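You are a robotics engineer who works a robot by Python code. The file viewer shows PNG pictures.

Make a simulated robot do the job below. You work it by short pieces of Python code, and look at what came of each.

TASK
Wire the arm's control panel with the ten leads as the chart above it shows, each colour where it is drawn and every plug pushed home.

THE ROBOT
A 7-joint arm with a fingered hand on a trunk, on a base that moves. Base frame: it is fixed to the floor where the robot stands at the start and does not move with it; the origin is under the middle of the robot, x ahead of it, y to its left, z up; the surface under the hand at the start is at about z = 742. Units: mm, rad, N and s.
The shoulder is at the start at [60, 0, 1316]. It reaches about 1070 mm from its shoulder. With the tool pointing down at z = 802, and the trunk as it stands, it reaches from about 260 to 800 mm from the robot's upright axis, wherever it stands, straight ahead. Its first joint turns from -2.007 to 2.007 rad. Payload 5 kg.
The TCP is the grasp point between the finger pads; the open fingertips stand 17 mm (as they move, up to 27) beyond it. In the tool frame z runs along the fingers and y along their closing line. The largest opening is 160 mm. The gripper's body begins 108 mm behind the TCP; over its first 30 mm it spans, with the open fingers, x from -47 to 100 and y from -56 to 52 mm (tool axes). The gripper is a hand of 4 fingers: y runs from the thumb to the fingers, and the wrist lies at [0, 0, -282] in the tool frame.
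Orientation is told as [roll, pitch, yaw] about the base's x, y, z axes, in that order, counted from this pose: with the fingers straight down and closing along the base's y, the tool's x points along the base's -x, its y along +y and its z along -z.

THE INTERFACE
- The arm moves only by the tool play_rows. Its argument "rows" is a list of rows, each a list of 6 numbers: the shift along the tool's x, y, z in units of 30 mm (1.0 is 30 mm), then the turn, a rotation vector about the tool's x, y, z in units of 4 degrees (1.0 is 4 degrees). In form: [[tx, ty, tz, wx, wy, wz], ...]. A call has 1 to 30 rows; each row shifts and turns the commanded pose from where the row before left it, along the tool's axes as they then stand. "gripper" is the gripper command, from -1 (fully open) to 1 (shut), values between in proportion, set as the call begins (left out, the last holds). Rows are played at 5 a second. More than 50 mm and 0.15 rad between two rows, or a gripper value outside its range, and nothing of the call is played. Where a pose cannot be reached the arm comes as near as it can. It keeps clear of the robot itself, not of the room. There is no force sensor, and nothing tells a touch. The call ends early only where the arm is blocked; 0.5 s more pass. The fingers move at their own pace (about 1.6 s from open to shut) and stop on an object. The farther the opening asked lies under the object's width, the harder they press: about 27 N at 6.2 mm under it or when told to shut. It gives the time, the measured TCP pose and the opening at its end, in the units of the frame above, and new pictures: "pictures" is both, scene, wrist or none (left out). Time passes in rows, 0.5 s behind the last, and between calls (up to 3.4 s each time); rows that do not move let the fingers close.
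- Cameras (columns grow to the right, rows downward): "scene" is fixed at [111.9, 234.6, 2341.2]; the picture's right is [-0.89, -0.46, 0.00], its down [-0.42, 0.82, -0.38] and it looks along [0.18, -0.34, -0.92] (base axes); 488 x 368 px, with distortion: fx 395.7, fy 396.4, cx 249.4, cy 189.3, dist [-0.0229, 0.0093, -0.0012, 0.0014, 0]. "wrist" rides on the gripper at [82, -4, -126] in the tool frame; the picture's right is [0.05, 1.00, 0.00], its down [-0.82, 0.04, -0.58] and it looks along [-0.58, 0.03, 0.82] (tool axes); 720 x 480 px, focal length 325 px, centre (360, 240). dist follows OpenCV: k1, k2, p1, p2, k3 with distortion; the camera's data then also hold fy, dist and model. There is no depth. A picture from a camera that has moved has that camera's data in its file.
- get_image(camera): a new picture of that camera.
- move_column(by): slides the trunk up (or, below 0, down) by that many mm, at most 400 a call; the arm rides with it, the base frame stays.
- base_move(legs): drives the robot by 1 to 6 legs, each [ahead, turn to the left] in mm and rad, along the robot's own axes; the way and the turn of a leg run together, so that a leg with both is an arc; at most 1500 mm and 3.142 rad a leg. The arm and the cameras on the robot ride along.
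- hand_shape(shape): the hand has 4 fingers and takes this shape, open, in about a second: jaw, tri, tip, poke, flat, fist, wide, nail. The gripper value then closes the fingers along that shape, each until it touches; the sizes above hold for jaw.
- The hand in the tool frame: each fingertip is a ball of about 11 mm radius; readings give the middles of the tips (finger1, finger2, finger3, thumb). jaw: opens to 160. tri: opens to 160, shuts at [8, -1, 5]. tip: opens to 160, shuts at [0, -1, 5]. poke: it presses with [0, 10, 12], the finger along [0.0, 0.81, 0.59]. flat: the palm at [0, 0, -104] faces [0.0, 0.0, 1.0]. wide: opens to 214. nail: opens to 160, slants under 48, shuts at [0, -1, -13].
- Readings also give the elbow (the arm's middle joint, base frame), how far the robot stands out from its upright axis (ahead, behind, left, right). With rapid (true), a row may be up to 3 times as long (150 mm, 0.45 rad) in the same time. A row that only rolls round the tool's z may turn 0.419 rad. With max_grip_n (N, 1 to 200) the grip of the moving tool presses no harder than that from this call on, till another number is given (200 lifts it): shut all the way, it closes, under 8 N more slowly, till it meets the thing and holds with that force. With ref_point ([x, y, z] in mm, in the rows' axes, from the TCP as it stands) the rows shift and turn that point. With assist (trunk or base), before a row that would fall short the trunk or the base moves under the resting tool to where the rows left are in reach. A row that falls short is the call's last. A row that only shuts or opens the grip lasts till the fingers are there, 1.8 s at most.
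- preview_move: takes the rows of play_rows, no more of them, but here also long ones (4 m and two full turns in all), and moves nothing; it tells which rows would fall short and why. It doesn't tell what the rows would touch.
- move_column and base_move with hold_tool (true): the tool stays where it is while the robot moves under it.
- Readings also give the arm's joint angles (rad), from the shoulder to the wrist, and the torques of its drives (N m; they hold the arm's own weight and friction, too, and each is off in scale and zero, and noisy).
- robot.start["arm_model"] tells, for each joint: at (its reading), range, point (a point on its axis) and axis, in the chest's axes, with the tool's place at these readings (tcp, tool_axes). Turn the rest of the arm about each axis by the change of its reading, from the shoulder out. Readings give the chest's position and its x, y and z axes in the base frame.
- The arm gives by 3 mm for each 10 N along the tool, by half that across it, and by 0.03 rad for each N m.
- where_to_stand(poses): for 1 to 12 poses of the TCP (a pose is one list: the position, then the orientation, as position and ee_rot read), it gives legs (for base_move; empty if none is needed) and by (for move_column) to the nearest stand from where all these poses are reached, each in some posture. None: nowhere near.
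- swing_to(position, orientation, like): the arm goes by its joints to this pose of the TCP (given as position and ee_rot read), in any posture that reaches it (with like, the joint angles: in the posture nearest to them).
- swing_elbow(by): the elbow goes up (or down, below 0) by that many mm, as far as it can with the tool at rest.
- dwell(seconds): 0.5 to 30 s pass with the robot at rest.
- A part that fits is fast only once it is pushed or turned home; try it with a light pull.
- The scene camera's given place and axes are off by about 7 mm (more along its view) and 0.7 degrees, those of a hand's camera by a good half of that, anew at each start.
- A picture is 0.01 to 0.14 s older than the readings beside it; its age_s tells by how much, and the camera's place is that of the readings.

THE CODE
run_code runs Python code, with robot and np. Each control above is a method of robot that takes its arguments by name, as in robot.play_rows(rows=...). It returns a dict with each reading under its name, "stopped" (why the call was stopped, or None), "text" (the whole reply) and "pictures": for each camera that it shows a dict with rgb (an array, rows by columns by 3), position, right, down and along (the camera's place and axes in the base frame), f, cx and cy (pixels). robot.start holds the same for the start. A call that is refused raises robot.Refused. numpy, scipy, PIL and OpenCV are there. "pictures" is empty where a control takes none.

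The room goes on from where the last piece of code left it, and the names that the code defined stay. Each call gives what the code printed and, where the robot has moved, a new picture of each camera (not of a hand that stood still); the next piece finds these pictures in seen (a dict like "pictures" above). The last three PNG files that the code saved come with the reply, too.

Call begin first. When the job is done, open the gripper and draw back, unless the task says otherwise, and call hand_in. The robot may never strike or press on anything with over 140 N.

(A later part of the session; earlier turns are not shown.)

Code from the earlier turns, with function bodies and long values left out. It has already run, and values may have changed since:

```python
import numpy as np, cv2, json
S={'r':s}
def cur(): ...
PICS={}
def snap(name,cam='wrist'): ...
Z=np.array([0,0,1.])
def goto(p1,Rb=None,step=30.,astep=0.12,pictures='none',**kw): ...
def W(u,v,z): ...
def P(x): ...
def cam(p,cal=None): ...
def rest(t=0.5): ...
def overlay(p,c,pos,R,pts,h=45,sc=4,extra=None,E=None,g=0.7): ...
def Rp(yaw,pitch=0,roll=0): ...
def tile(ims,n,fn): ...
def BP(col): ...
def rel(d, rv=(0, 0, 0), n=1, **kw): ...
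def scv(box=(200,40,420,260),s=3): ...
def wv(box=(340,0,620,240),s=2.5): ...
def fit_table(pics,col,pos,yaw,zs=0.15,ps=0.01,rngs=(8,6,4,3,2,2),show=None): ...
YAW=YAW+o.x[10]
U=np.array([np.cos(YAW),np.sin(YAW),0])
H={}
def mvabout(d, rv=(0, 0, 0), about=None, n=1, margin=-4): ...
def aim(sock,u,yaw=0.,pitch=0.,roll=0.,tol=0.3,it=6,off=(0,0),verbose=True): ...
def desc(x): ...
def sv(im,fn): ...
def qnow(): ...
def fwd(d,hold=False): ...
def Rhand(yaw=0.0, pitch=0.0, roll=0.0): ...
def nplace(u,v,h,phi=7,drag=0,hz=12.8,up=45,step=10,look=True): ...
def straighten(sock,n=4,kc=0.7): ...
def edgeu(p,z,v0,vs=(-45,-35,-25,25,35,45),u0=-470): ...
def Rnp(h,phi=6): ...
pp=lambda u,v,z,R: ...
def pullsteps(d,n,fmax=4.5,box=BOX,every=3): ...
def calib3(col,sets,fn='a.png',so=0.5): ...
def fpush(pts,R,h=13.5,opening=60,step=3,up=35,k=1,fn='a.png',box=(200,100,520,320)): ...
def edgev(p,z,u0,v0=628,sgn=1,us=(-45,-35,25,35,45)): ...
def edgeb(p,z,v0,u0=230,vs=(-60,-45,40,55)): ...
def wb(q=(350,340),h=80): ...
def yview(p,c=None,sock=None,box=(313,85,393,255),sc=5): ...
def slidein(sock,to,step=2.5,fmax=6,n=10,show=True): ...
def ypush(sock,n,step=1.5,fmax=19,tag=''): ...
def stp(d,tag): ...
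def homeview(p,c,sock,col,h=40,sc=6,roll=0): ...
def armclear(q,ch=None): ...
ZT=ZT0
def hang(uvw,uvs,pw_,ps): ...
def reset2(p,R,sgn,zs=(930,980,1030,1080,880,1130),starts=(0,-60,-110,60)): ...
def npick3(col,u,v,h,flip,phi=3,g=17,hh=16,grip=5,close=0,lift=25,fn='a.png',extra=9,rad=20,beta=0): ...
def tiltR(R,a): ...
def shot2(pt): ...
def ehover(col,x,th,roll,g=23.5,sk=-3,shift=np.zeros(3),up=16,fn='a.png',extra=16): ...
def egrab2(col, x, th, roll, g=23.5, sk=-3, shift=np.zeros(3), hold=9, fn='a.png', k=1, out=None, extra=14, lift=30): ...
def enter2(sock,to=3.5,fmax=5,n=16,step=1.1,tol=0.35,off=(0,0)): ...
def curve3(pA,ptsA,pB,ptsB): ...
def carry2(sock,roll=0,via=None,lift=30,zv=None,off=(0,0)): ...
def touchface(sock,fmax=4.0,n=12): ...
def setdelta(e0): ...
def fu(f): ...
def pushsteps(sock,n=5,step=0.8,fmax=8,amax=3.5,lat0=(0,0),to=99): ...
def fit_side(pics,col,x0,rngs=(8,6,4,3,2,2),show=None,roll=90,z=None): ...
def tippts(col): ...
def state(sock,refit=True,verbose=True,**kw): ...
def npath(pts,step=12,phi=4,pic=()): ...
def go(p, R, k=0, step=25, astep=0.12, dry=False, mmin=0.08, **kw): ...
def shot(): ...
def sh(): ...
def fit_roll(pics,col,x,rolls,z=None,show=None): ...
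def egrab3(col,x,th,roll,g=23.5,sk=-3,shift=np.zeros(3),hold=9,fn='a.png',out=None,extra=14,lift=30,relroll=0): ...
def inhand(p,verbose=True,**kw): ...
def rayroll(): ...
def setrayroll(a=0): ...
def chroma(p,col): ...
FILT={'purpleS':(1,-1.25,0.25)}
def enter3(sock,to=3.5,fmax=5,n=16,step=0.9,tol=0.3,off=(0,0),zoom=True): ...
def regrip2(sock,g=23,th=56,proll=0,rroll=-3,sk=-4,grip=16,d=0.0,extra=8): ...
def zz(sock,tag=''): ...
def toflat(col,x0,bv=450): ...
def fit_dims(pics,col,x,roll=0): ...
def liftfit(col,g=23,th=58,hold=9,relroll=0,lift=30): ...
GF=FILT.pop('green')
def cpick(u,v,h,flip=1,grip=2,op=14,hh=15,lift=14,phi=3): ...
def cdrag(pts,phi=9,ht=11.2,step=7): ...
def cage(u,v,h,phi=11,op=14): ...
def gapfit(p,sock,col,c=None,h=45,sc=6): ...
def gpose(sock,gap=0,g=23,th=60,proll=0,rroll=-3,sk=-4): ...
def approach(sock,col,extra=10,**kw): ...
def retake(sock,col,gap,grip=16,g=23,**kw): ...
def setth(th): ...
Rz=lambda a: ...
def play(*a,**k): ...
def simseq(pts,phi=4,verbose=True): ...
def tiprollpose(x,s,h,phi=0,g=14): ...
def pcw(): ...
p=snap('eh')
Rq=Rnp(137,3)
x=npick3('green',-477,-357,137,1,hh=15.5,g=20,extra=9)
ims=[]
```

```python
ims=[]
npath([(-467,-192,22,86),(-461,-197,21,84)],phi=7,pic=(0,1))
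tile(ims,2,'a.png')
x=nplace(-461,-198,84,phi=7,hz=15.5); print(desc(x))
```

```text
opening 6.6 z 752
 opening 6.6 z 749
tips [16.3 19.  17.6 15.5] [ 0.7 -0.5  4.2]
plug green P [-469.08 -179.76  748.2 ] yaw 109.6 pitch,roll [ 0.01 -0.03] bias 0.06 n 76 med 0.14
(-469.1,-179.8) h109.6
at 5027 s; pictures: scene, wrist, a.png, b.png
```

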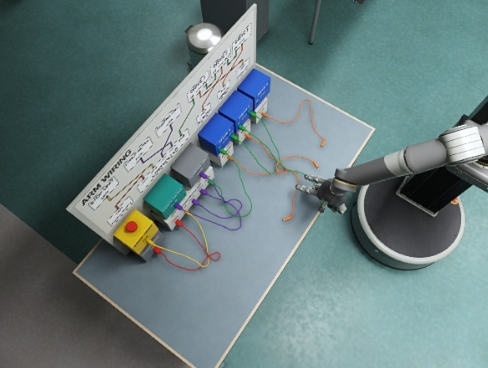

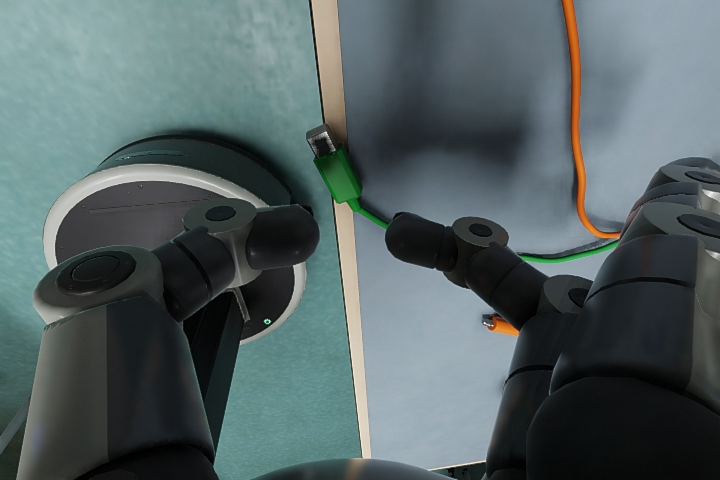

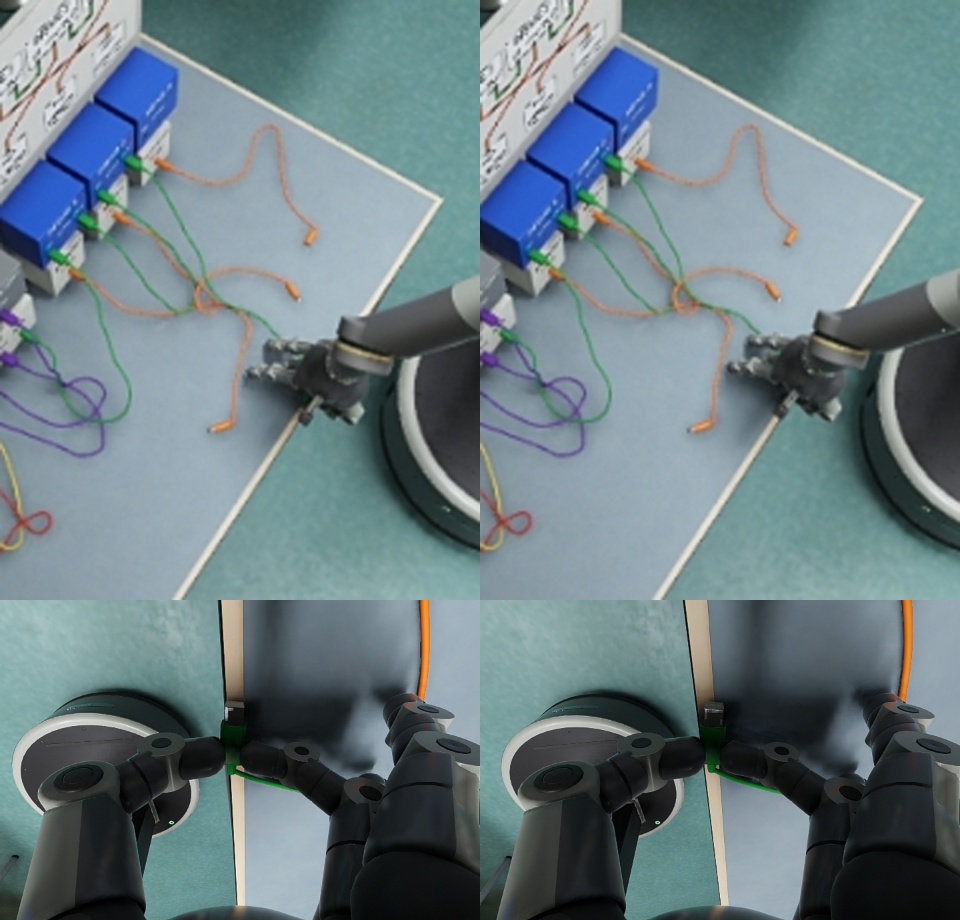

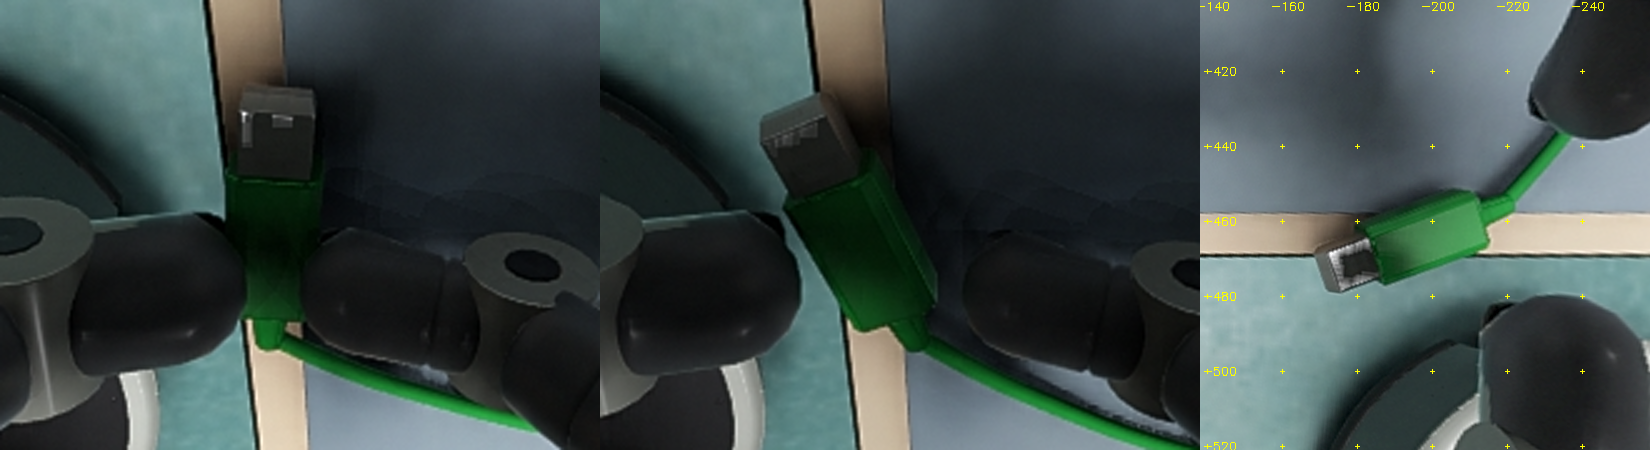

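```python
x,de=toflat('green',x)
xr=fit_roll([PICS['pl'],PICS['eh']],'green',x,(0,-12,12),show='b.png')
```

```text
base [-859.8 -631.3] 89.2 None []
swung 930 (np.float64(131.0), array([-462., -239.,  899.]), array([-279., -175.,  930.]))
pos [103.7, -423.7, 928.6] rot [0.437, 0.975, -1.048] open 158.9 q [1.274, 0.691, 0.003, 2.1, -1.309, -1.199, 2.03] t 5034.7
plug green P [-470.09 -178.28  748.2 ] yaw 111.2 pitch,roll [-0.  0.] bias -1.53 n 59 med 0.12
plug green P [-470.1  -182.31  748.2 ] yaw 111.6 pitch,roll [ 0.   -0.02] bias -1.43 n 74 med 0.12
edge [-470.3 -470.3 -470.2 -470.2 -470.1] axis at pinch [-461.5 -204.2  748.2] from edge 8.7
0 [-470.1 -178.8  743.3] 110.2 [ -4. -11.] 157 0.2
-12 [-470.1 -178.8  743.3] 110.2 [ -4. -11.] 157 0.21
12 [-469.2 -180.6  747.8] 110.3 [-4. 16.] 122 0.13
at 5041 s; pictures: scene, wrist, a.png, b.png
```

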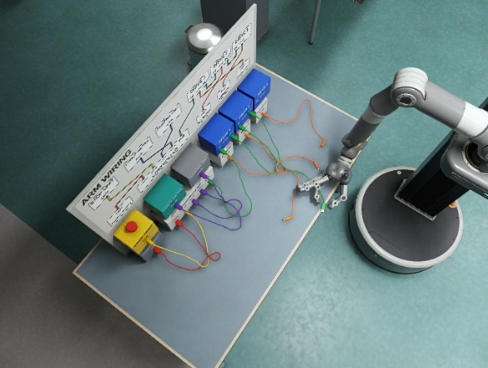

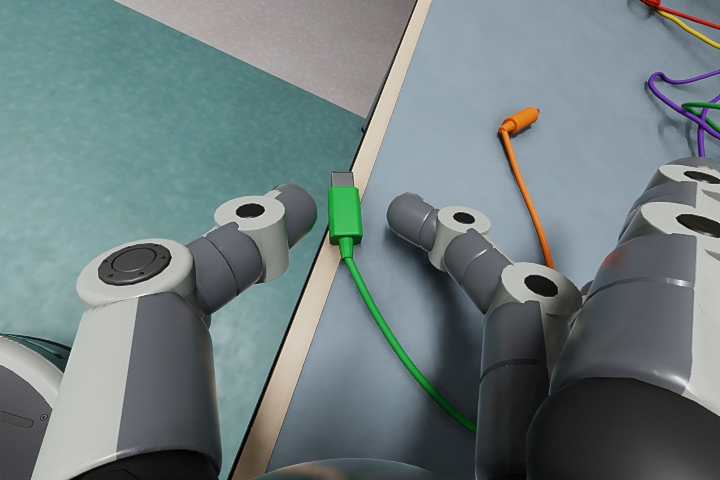

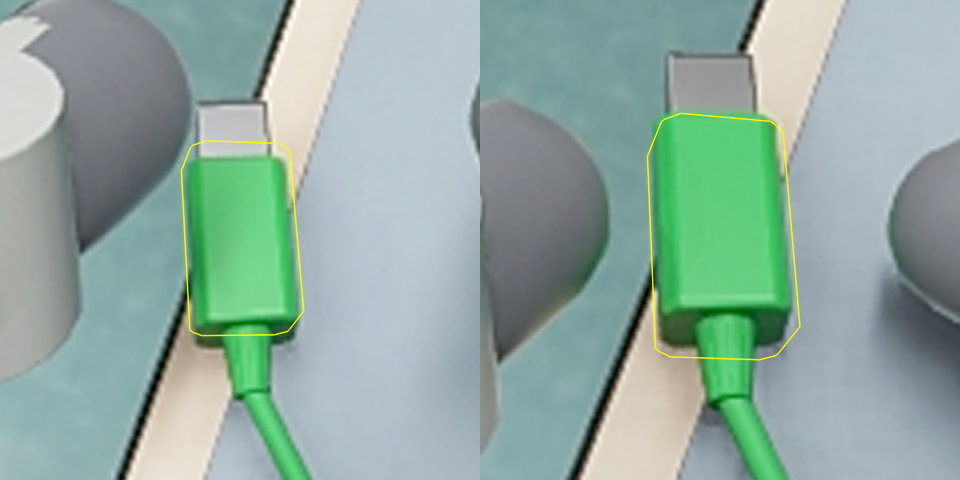

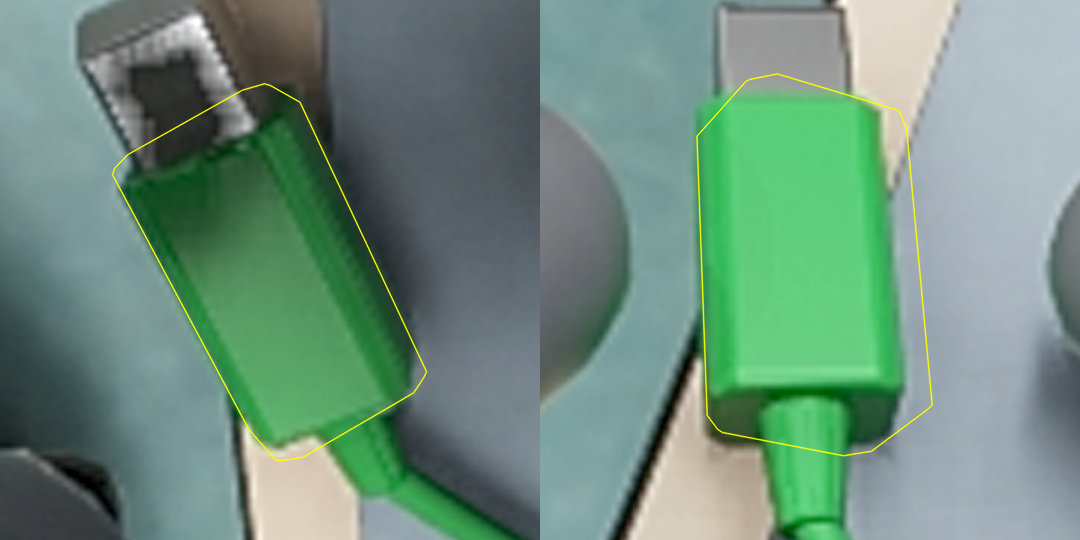

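```python
x[:3]+=1.5*Rp(x[3])[:,0]; x[3]=YAW+np.radians(110.3)
try: egrab2('green',x,58,-12,g=24,sk=-2,shift=-U*1.5,extra=14,hold=9)
except RuntimeError as e: print(e)
```

```text
tips [71.4 14.1 22.2  2.7] [-0.4  0.7 -0.7] drop 1.7
11.0 [0.2, 14.9, 7.2] [0.2, -20.0, 4.7] [11.7  4.8] [-0.1  0.3 -0. ]
10.7 [[30.4, 95.2, 3.9], [0.2, 14.9, 7.2], [-29.8, 103.0, 1.6], [0.2, -19.9, 3.8]]
[(0.58, np.float64(19.6)), (0.71, np.float64(21.9)), (0.73, np.float64(22.0)), (0.77, np.float64(22.2))]
   in hand: g 19.5 d 2.3 th 64.5 skew -10.8 y -2.7 [136, 68, -0.41, 0.17]
at 5050 s; pictures: scene, wrist, a.png
```

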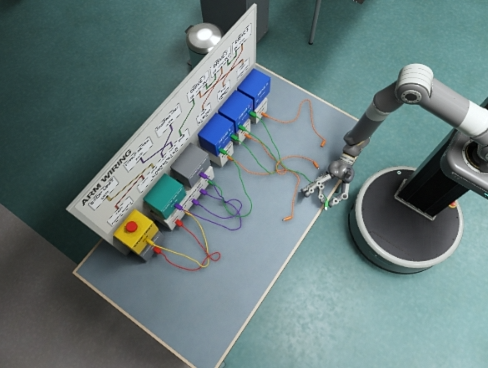

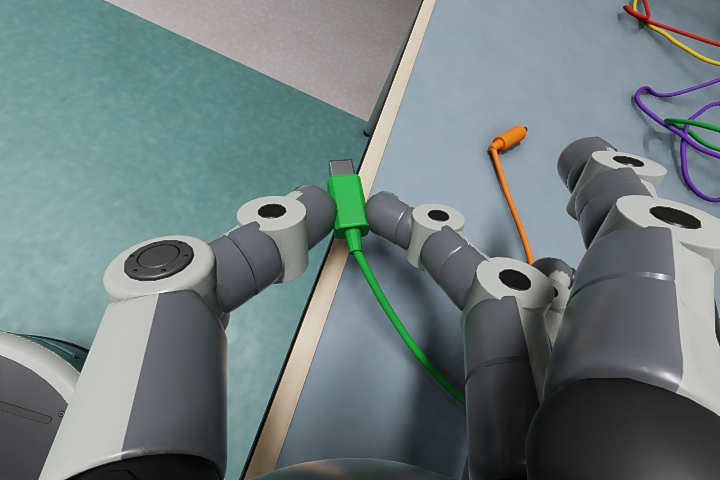

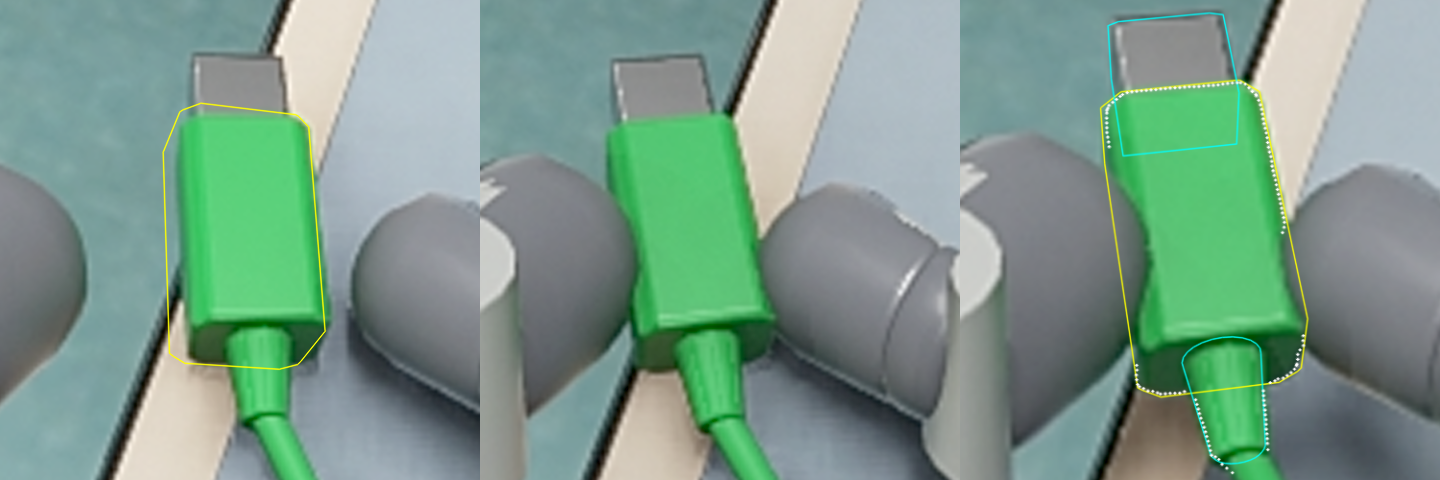

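```python
rel(Z*50+U*20,n=6); ims=[]
go(W(-420,-240,930),Rhand(yaw=70),step=15,astep=0.08); rest(); p=snap('h1'); ims.append(inhand(p))
go(W(-400,-330,1040),Rhand(yaw=35),step=15,astep=0.08); rest(); p=snap('h1'); ims.append(inhand(p))
tile(ims,2,'a.png'); sv(scv((215,80,375,235),6),'b.png'); print(qnow().round(2),S['r']['opening'])
```

```text
in hand: g 20.0 d 2.4 th 64.6 skew -10.3 y -2.7 [135, 70, -0.48, 0.19]
[(-34, {'q': array([ 1.11,  0.21,  0.09,  2.65,  0.4 , -0.98,  1.78]), 'margin': np.float64(-0.08), 'q6min': np.float64(0.98), 'err': np.float64(0.0)})]
preview: would fall short: row 1, 2 (row 1: joint 4 at its end (1 is at the shoulder); short by 12.0 mm and 0.052 rad; the last pose is in reach with the trunk moved by -150.0 mm; with assist the robot looks f
Traceback (most recent call last):
  File "code578", line 3, in <module>
    go(W(-400,-330,1040),Rhand(yaw=35),step=15,astep=0.08); rest(); p=snap('h1'); ims.append(inhand(p))
    ~~^^^^^^^^^^^^^^^^^^^^^^^^^^^^^^^^^^^^^^^^^^^^^^^^^^^^
  File "code381", line 4, in go
    return _go2(p,R,k,step,astep,dry,mmin,**kw)
  File "code172", line 14, in go
    if 'short' in t.split('\n')[0] and 'no row' not in t: raise RuntimeError('no way')
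                                                          ^^^^^^^^^^^^^^^^^^^^^^^^^^^^
RuntimeError: no way
at 5055 s; pictures: scene, wrist
```

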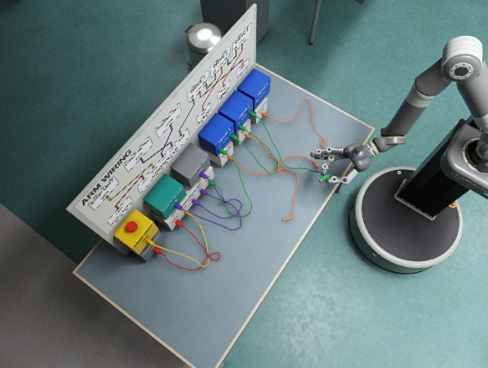

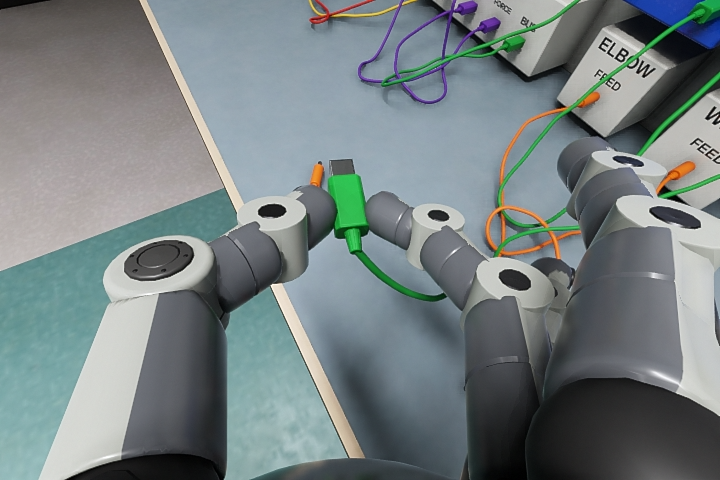

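```python
snap('z'); i1=wv((460,170,600,290),6)
go(W(-350,-290,1040),Rhand(yaw=45),step=15,astep=0.08); rest(); p=snap('h1'); sv(inhand(p),'a.png')
sv(i1,'c.png'); sv(scv((215,80,375,235),6),'b.png'); print(qnow().round(2),S['r']['opening'])
```

```text
in hand: g 19.8 d 2.4 th 63.7 skew -10.4 y -2.5 [129, 66, -0.42, 0.26]
[ 1.34  0.31  0.22  2.47  0.02 -0.88  1.82] 10.7
at 5058 s; pictures: scene, wrist, a.png, c.png, b.png
```

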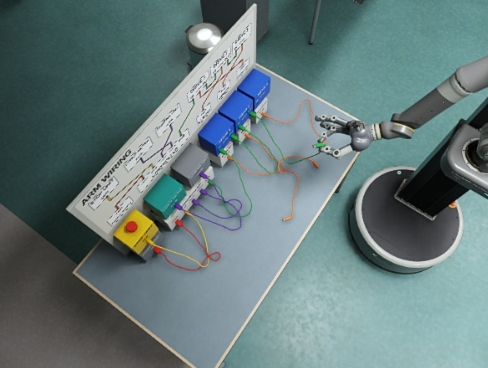

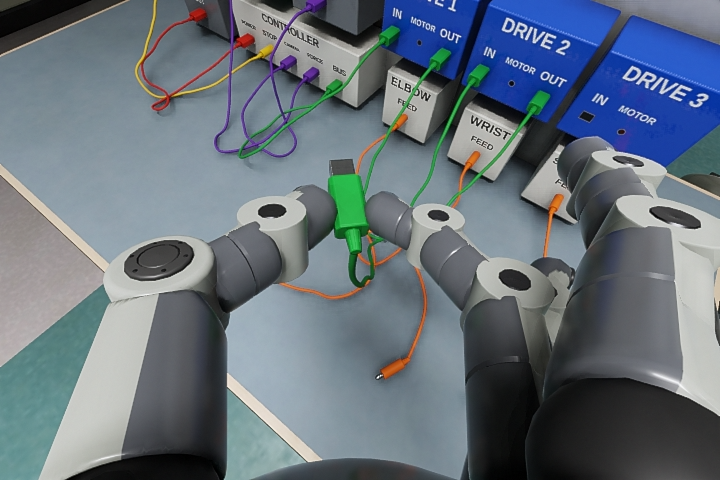

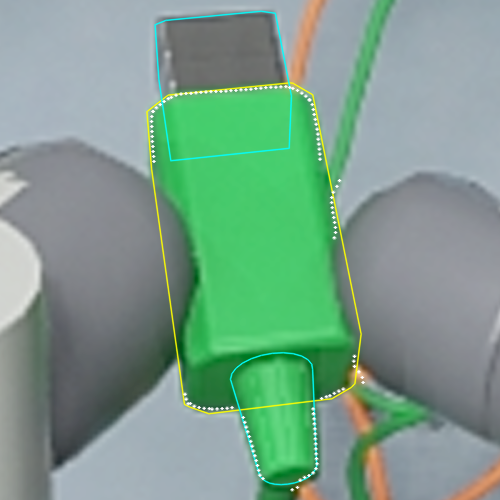

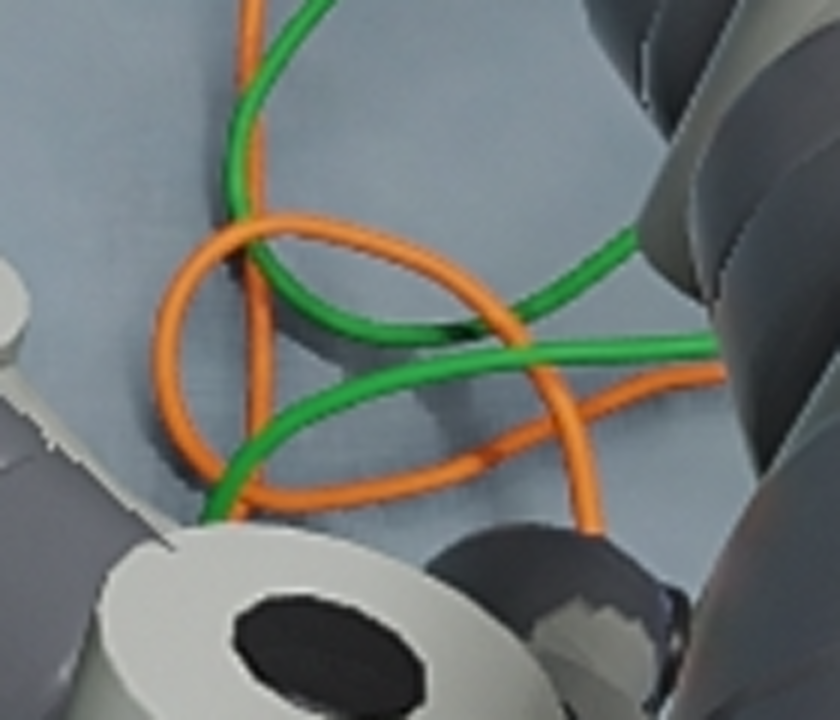

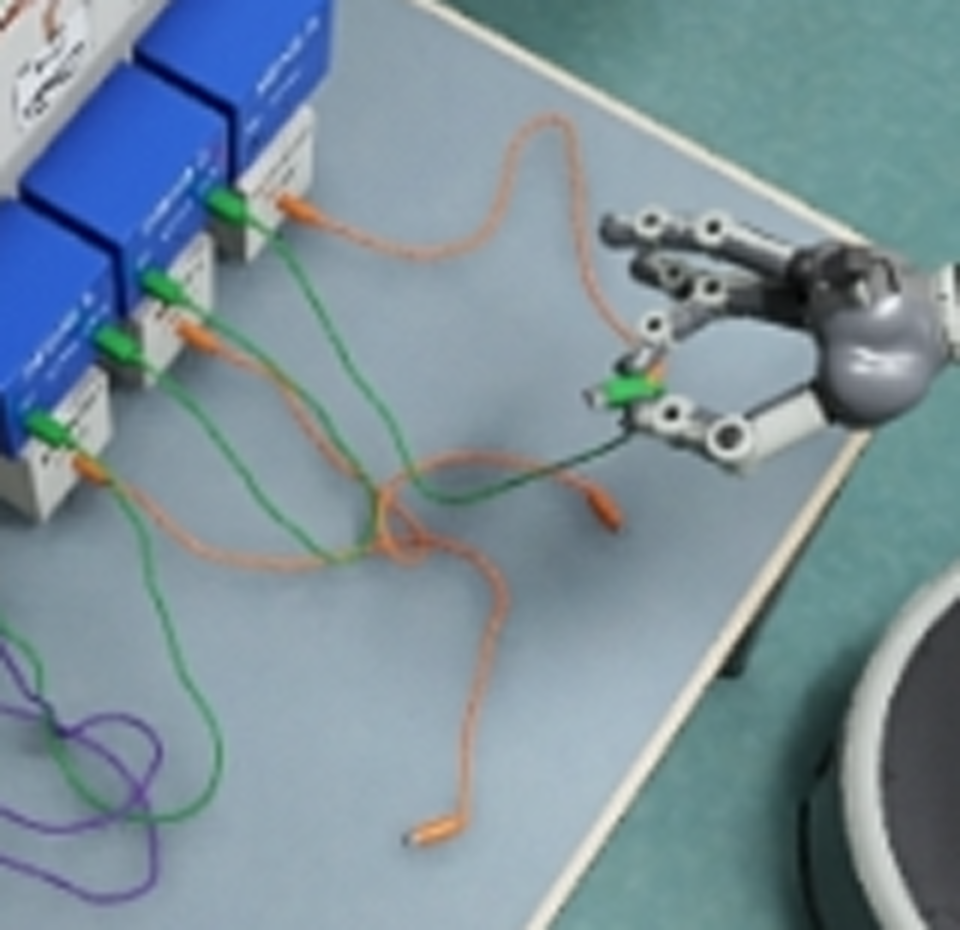

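```python
FILT['green']=GF
sock='d3i'
go(W(-270,-410,1030),Rhand(yaw=15),step=15,astep=0.08)
im=carry2(sock,via=[],zv=980,off=(0,9),lift=5); sv(im,'a.png'); print(qnow().round(2))
```

```text
in hand: g 19.9 d 2.3 th 64.5 skew -9.8 y -2.5 [134, 70, -0.37, 0.28]
pos [481.4, -639.5, 923.2] rot [-0.03, 1.114, 2.809] open 10.7 q [1.121, 0.963, -0.03, 1.553, 1.154, -0.74, 1.23] t 5067.7
tip [-22.71   0.47   9.85] roll,up,left [-0.4  2.2  0. ] idle -48.6 k 51 | g 19.8 d 2.7 th 61.8 skew -10.0 y -2.4 [135, 71, -0.41, 0.28]
tip [-4.64 -0.64  8.54] roll,up,left [ 1.6 -1.4 -0.3] idle -29.6 k 40 | g 19.8 d 2.3 th 63.5 skew -9.8 y -2.4 [132, 70, -0.33, 0.23]
tip [-4.68  0.69  8.81] roll,up,left [-0.1 -0.8  0.2] idle -29.3 k 40 | g 19.7 d 2.0 th 64.5 skew -9.7 y -2.4 [132, 70, -0.26, 0.21]
[ 1.12  0.99 -0.05  1.48  1.19 -0.7   1.14]
at 5069 s; pictures: scene, wrist, a.png
```

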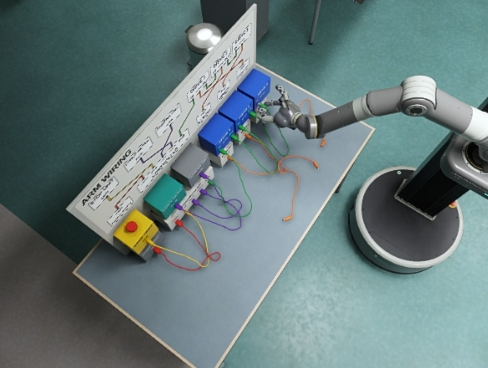

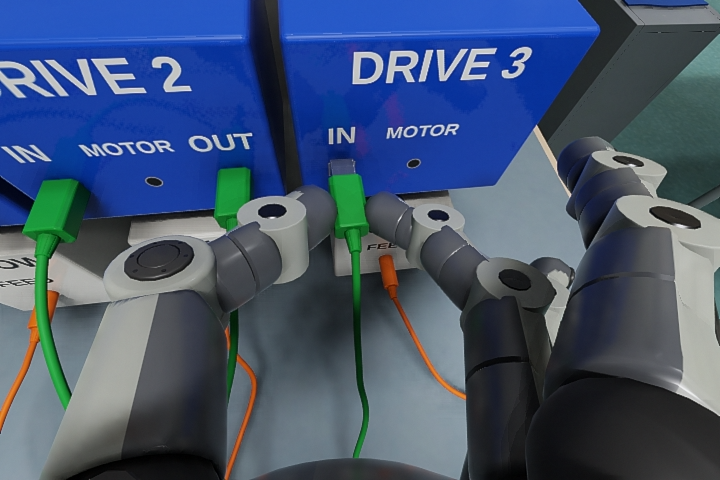

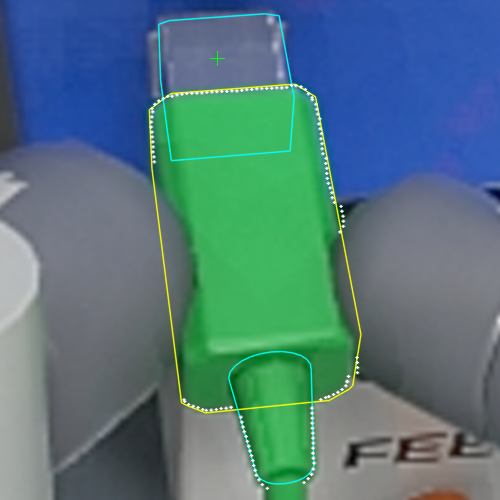

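```python
H['kw']=dict(sa=(0.06,0.004,0.1))
sv(touchface(sock,fmax=3),'a.png')
```

```text
dep 3.7 e [-2.7  0.   8.2] ang [-0.7 -0.9  0.1] idle -27 F [ 2.1  0.4 -1.3] | g 19.7 d 2.0 th 64.5 skew -9.7 y -2.3 [133,  0.22
 dep 4.0 e [-2.9 -0.   8.8] ang [-0.6 -0.9  0.1] idle -28 F [ 0.6  0.2 -0.4] | g 19.7 d 1.9 th 64.5 skew -9.6 y -2.3 [135,  0.22
 dep 4.6 e [-2.2  0.1  8.7] ang [-0.3 -0.9  0. ] idle -27 F [ 0.4  0.8 -1.5] | g 19.6 d 2.0 th 64.5 skew -9.5 y -2.3 [133,  0.21
 dep 4.9 e [-2.   0.2  8.9] ang [ 0.2 -0.9  0.3] idle -26 F [-2.9  0.5 -0.4] | g 19.5 d 2.4 th 64.5 skew -9.8 y -2.3 [132,  0.23
 dep 4.9 e [-2.   0.2  8.9] ang [ 0.2 -0.9  0.2] idle -26 F [-4.3  0.1  0.7] | g 19.5 d 2.4 th 64.5 skew -9.8 y -2.2 [132,  0.23
at 5072 s; pictures: scene, wrist, a.png
```

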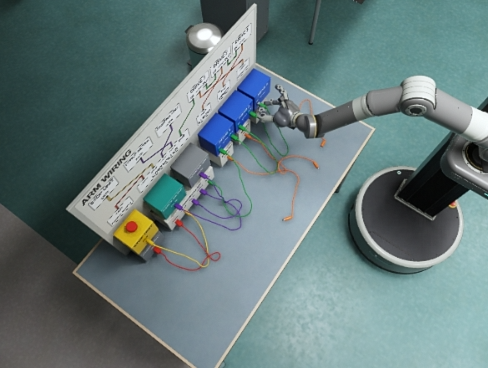

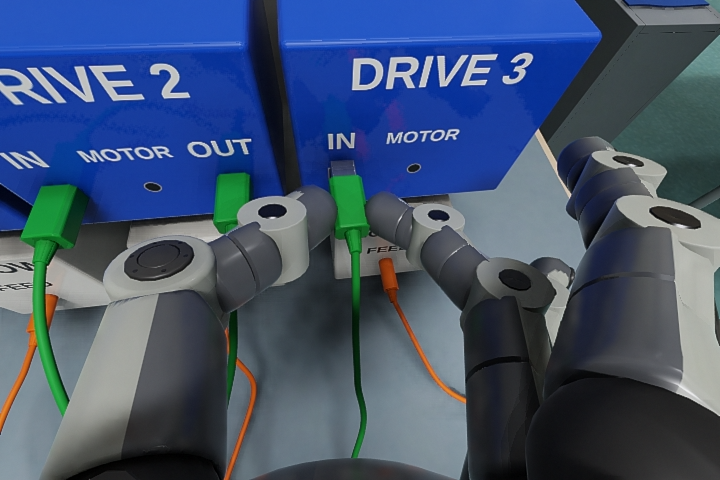

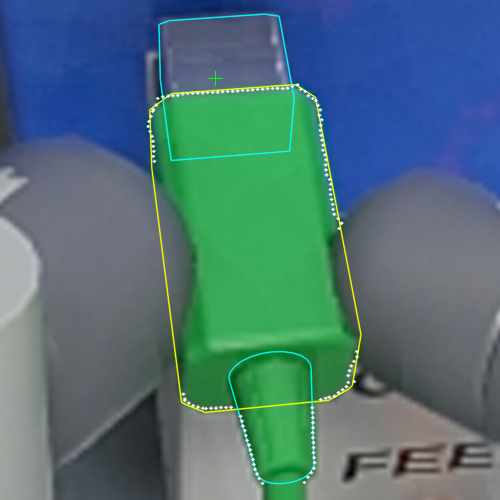

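```python
setdelta(-1.8); mvabout([-7,0,0],margin=-3); im=aim(sock,-3.5); sv(im,'b.png')
print(enter3(sock,to=5.5,fmax=5,n=20))
```

```text
along ray 2.8 -> g 21.3 d 4.5
tip [-4.08 -1.14  7.06] roll,up,left [ 0.4 -0.8  0.4] idle -30.5 k 40 | g 21.4 d 4.5 th 64.5 skew -10.0 y -2.3 [129, 69, 0.16, 0.14]
tip [-4.24  0.16 -1.58] roll,up,left [-0.2 -0.8  0.4] idle -30.6 k 38 | g 21.4 d 4.5 th 64.4 skew -10.0 y -2.3 [131, 69, 0.13, 0.17]
tip [-4.14  0.45  0.24] roll,up,left [-0.2 -0.7  0.5] idle -30.5 k 38 | g 21.4 d 4.5 th 64.4 skew -10.0 y -2.3 [130, 69, 0.13, 0.13]
tip [-2.62  0.33  0.29] roll,up,left [-0.1 -0.7  0.5] idle -28.9 k 38 | g 21.4 d 4.5 th 64.3 skew -10.0 y -2.3 [130, 69, 0.12, 0.13]
tip [-3.17  0.19  0.5 ] roll,up,left [ 0.2 -0.6  0.6] idle -29.5 k 38 | g 21.4 d 4.5 th 64.3 skew -10.1 y -2.3 [129, 69, 0.11, 0.17]
tip [-4.31  0.02  0.62] roll,up,left [ 0.3 -0.6  0.5] idle -30.5 k 38 | g 21.3 d 4.5 th 64.2 skew -10.0 y -2.3 [129, 69, 0.13, 0.13]
 dep -3.8 e [-4.1  0.1  0.3] ang [ 0.1 -0.6  0.5] idle -30 F [-0.4 -0.1  0.4] | g 21.3 d 4.5 th 64.2 skew -10.0 y -2.3 [130, 0.15
 dep -2.8 e [-2.6 -0.4 -0.3] ang [ 0.3 -0.5  0.5] idle -29 F [ 0.8 -0.2 -0.5] | g 21.3 d 4.5 th 64.1 skew -10.0 y -2.3 [128, 0.13
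 dep -2.6 e [-2.4 -0.2 -0.3] ang [ 0.5 -0.5  0.5] idle -29 F [ 2.2  0.5 -1.2] | g 21.3 d 4.5 th 64.1 skew -10.0 y -2.3 [130, 0.14
 dep -2.2 e [-2.2 -0.1 -0. ] ang [ 0.3 -0.4  0.5] idle -28 F [ 1.1  0.  -1.4] | g 21.3 d 4.5 th 64.0 skew -10.0 y -2.3 [131, 0.14
 dep -1.7 e [-2.1 -0.   0.5] ang [ 0.4 -0.4  0.5] idle -28 F [-0.   0.2 -0.2] | g 21.3 d 4.5 th 64.0 skew -10.0 y -2.3 [131, 0.14
 dep -1.7 e [-1.9 -0.   0.2] ang [ 0.2 -0.3  0.6] idle -28 F [-0.6  0.   0.3] | g 21.3 d 4.5 th 64.0 skew -10.1 y -2.3 [132, 0.15
 dep -1.1 e [-1.   0.4 -0.2] ang [ 0.1 -0.3  0.6] idle -27 F [ 0.2 -0.2 -0.5] | g 21.3 d 4.5 th 63.9 skew -10.1 y -2.3 [132, 0.16
 dep -0.6 e [-0.2  0.3 -0.5] ang [-0.1 -0.2  0.4] idle -27 F [ 0.1  0.2 -0.2] | g 21.3 d 4.5 th 63.9 skew -10.0 y -2.3 [131, 0.16
 dep -0.3 e [ 0.1 -0.2 -0.6] ang [-0.2 -0.2  0.5] idle -26 F [ 1.4  0.3 -1.2] | g 21.3 d 4.5 th 63.8 skew -10.0 y -2.3 [132, 0.17
 dep 0.4 e [ 1.   0.3 -0.9] ang [ 0.9 -0.2  0.5] idle -25 F [ 1.9 -0.1 -2.3] | g 21.1 d 4.5 th 63.8 skew -10.1 y -2.3 [132, 0.15
 dep 0.8 e [ 1.   0.3 -0.3] ang [ 1.3 -0.2  0.4] idle -25 F [ 1.  -0.2 -1.6] | g 20.9 d 4.5 th 63.8 skew -9.9 y -2.2 [133,  0.19
 dep 1.5 e [ 1.7  0.1 -0.3] ang [ 1.2 -0.2  0.2] idle -24 F [-0.  -0.2 -1.7] | g 20.8 d 4.5 th 63.7 skew -9.7 y -2.2 [131,  0.16
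 dep 1.7 e [ 2.  -0.  -0.3] ang [ 1.6 -0.1  0.4] idle -24 F [-3.3 -0.5 -0.5] | g 20.8 d 4.5 th 63.7 skew -9.9 y -2.2 [131,  0.16
 dep 2.5 e [ 2.7 -0.1 -0.3] ang [ 0.9 -0.1  0.2] idle -23 F [-3.2 -0.5 -0.8] | g 20.6 d 4.5 th 63.7 skew -9.7 y -2.1 [131,  0.14
 dep 2.9 e [ 3.2 -0.2 -0.4] ang [ 1.  -0.1 -0.3] idle -22 F [-4.1 -0.9 -0.8] | g 20.5 d 4.5 th 63.7 skew -9.2 y -2.1 [131,  0.12
2.893547175415339
at 5082 s; pictures: scene, wrist, b.png, a.png
```

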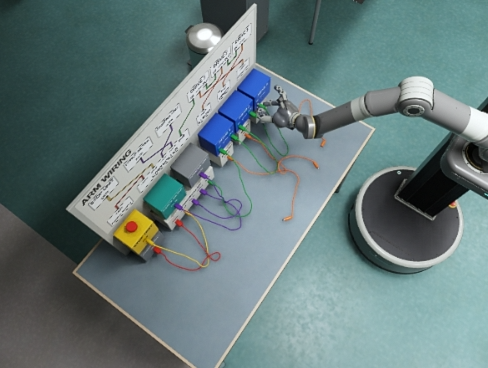

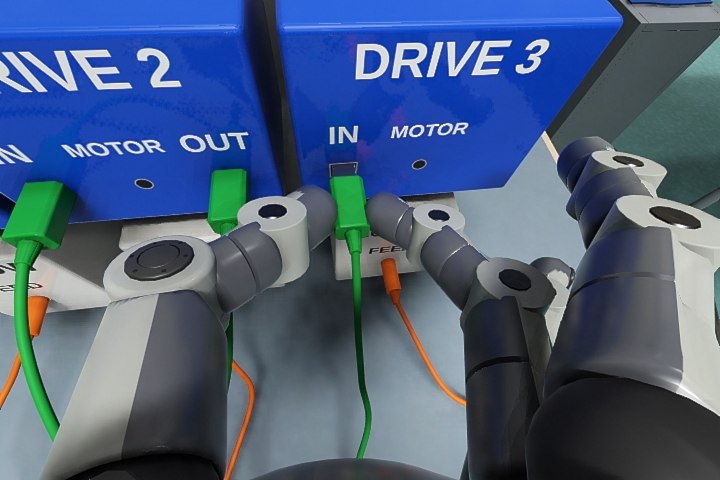

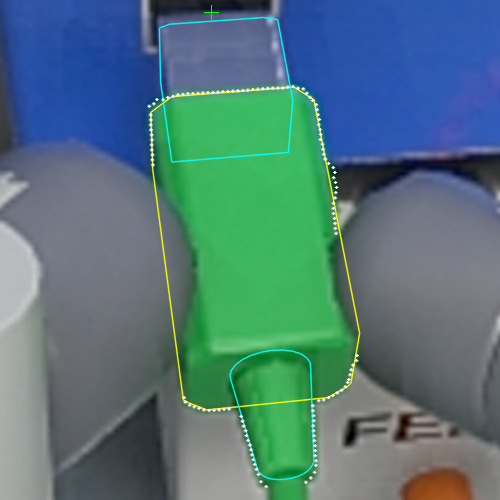

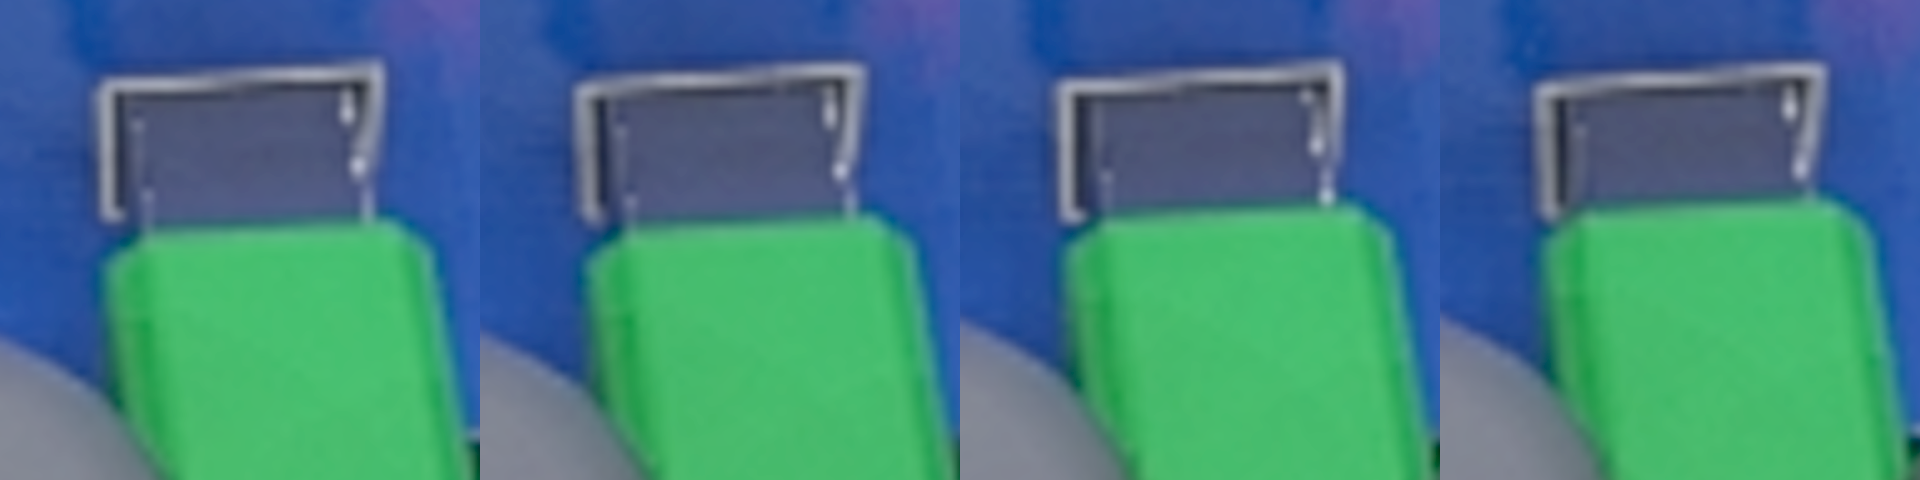

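```python
H['kw']=dict(sa=(0.06,0.02,0.1))
pushsteps(sock,n=6,step=0.9,fmax=10,to=5.5,amax=5)
```

```text
fu -4.1 o 10.8 dep 3.1 e [ 3.2 -0.1 -0.1] ang [ 0.8  0.5 -0.3] idle -22 F [-3.1 -0.8 -0.8] | g 20.4 d 4.5 th 63.1 skew -9.2 y -2.0 [131,  0.16
fu -4.5 o 10.8 dep 5.3 e [ 5.  -0.1  0.5] ang [ 1.2  0.7 -0.4] idle -20 F [-4.  -0.5 -0.4] | g 20.1 d 4.5 th 62.8 skew -9.1 y -2.0 [131,  0.18
fu -3.5 o 11.0 dep 5.4 e [ 5.2 -0.1  0.4] ang [ 0.6  0.9 -0.5] idle -20 F [-0.9  0.7 -2.2] | g 20.1 d 4.5 th 62.6 skew -9.0 y -2.0 [132,  0.19
fu -6.0 o 11.0 dep 6.0 e [ 5.9 -0.3  0.3] ang [ 0.3  1.1 -0.6] idle -19 F [-5.3 -0.3 -0.6] | g 20.0 d 4.5 th 62.4 skew -8.8 y -1.9 [132,  0.19
at 5084 s; pictures: scene, wrist, a.png
```

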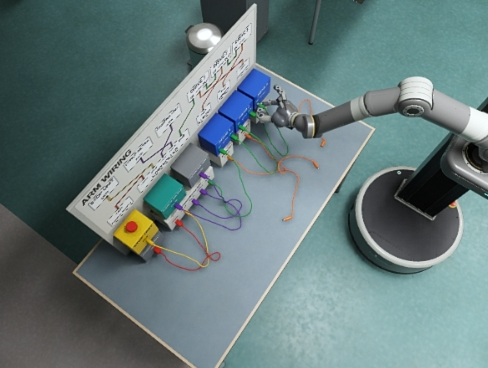

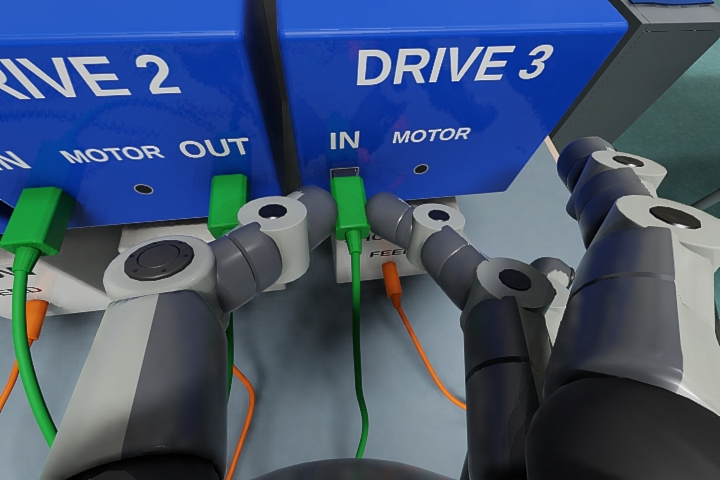

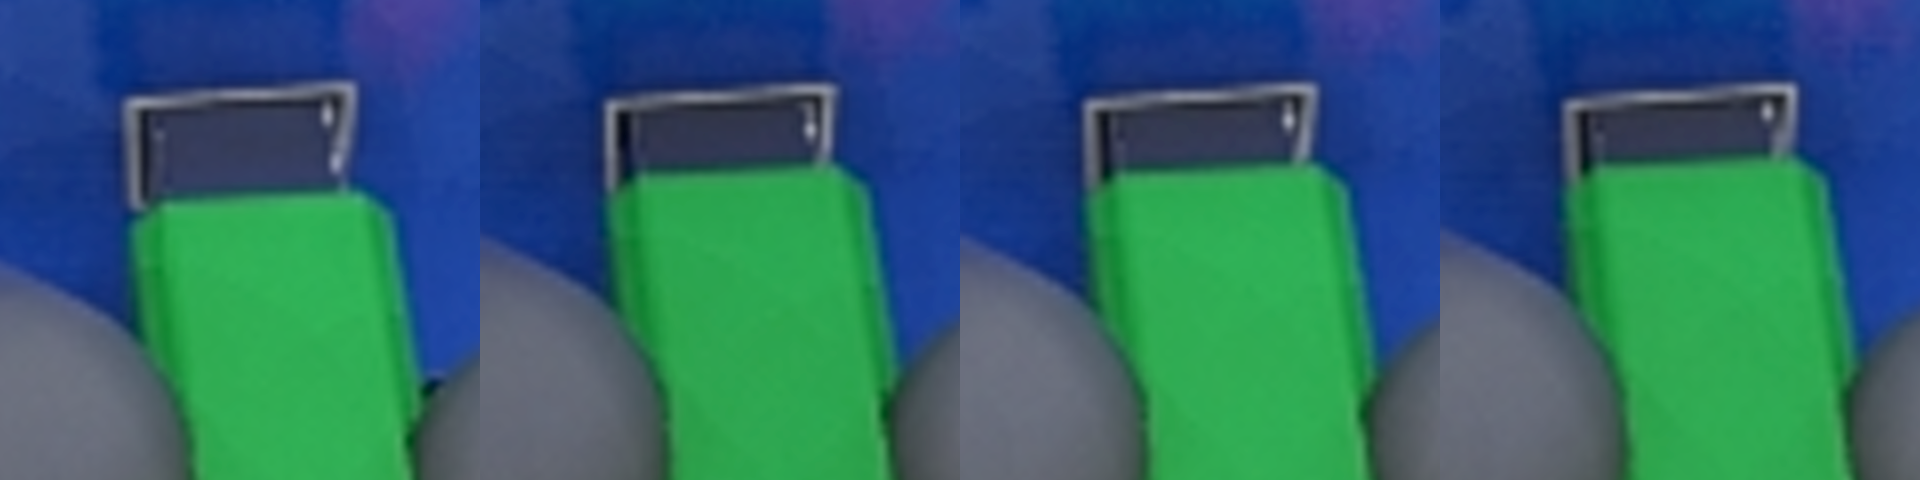

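```python
H['kw']={}
regrip2(sock,g=24.5,th=60,proll=0,rroll=-3,sk=-4,grip=16,extra=7)
straighten(sock)
pushsteps(sock,n=18,step=1.3,fmax=24,to=12.0)
```

```text
depth after easing 6.5
regrip o 11.9 dep 6.4 e [ 6.1 -0.2  0.6] ang [-0.7  1.4 -2.6] idle -16 F [-0.  -0.3  0. ] | g 23.4 d 0.1 th 58.6 skew -4.2 y -0.2 [140,  0.13
str dep 6.4 e [ 6.1 -0.3  0.5] ang [-1.6  1.2 -2.6] idle -16 F [ 1.5  0.4 -0.7] | g 23.5 d 0.1 th 58.8 skew -4.2 y -0.3 [140,  0.16
str dep 6.3 e [ 6.  -0.1  0.7] ang [-1.8  0.8 -0.2] idle -17 F [0.1 0.9 0.5] | g 23.6 d 0.1 th 58.9 skew -6.5 y -0.6 [141,  0.14
fu -0.4 o 12.0 dep 6.2 e [ 5.9 -0.3  0.7] ang [-1.3  1.4 -1.4] idle -16 F [ 1.4  1.2 -1.5] | g 23.4 d 0.1 th 58.4 skew -5.3 y -0.4 [140,  0.15
fu -2.0 o 12.1 dep 6.7 e [ 6.2 -0.3  0.8] ang [-1.4  0.3 -1. ] idle -16 F [ 0.2  1.7 -1.8] | g 23.1 d 0.1 th 59.4 skew -5.9 y -0.3 [141,  0.17
fu -5.3 o 12.1 dep 6.6 e [ 6.2 -0.4  0.6] ang [-1.4  0.3 -0.9] idle -16 F [-3.   1.8 -1.9] | g 23.1 d 0.1 th 59.4 skew -5.9 y -0.3 [139,  0.14
fu -8.6 o 11.9 dep 6.8 e [ 6.4 -0.4  0.6] ang [-1.3  0.7 -0.9] idle -15 F [-6.3  1.9 -1.9] | g 22.9 d 0.1 th 59.0 skew -5.8 y -0.3 [138,  0.14
fu -8.7 o 12.0 dep 7.6 e [ 7.1 -0.3  0.8] ang [-1.7  0.  -0.9] idle -14 F [-7.3  2.4 -1.2] | g 22.7 d 0.1 th 59.6 skew -5.9 y -0.2 [138,  0.14
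fu -11.3 o 12.0 dep 7.7 e [ 7.4 -0.4  0.5] ang [-1.6 -0.1 -0.6] idle -14 F [-10.    1.4  -1.1] | g 22.7 d 0.1 th 59.7 skew -6.1 y -0.2 [138,  0.15
fu -12.6 o 12.0 dep 8.2 e [ 7.9 -0.4  0.5] ang [-1.4  0.1 -0.7] idle -13 F [-11.9   1.4  -0.6] | g 22.6 d 0.1 th 59.5 skew -6.1 y -0.1 [138,  0.16
fu -10.7 o 11.9 dep 10.5 e [10.4 -0.4  0.1] ang [-1.4 -0.3 -0.6] idle -11 F [-10.2   1.5  -0.4] | g 22.7 d 0.1 th 59.9 skew -6.2 y -0.1 [139,  0.13
fu -11.1 o 11.9 dep 12.5 e [12.2 -0.5  0.6] ang [-1.9  0.7 -0.5] idle -9 F [-10.3   1.7  -0.7] | g 22.7 d 0.1 th 58.9 skew -6.2 y -0.1 [138,  0.12
at 5095 s; pictures: scene, wrist, b.png, a.png
```

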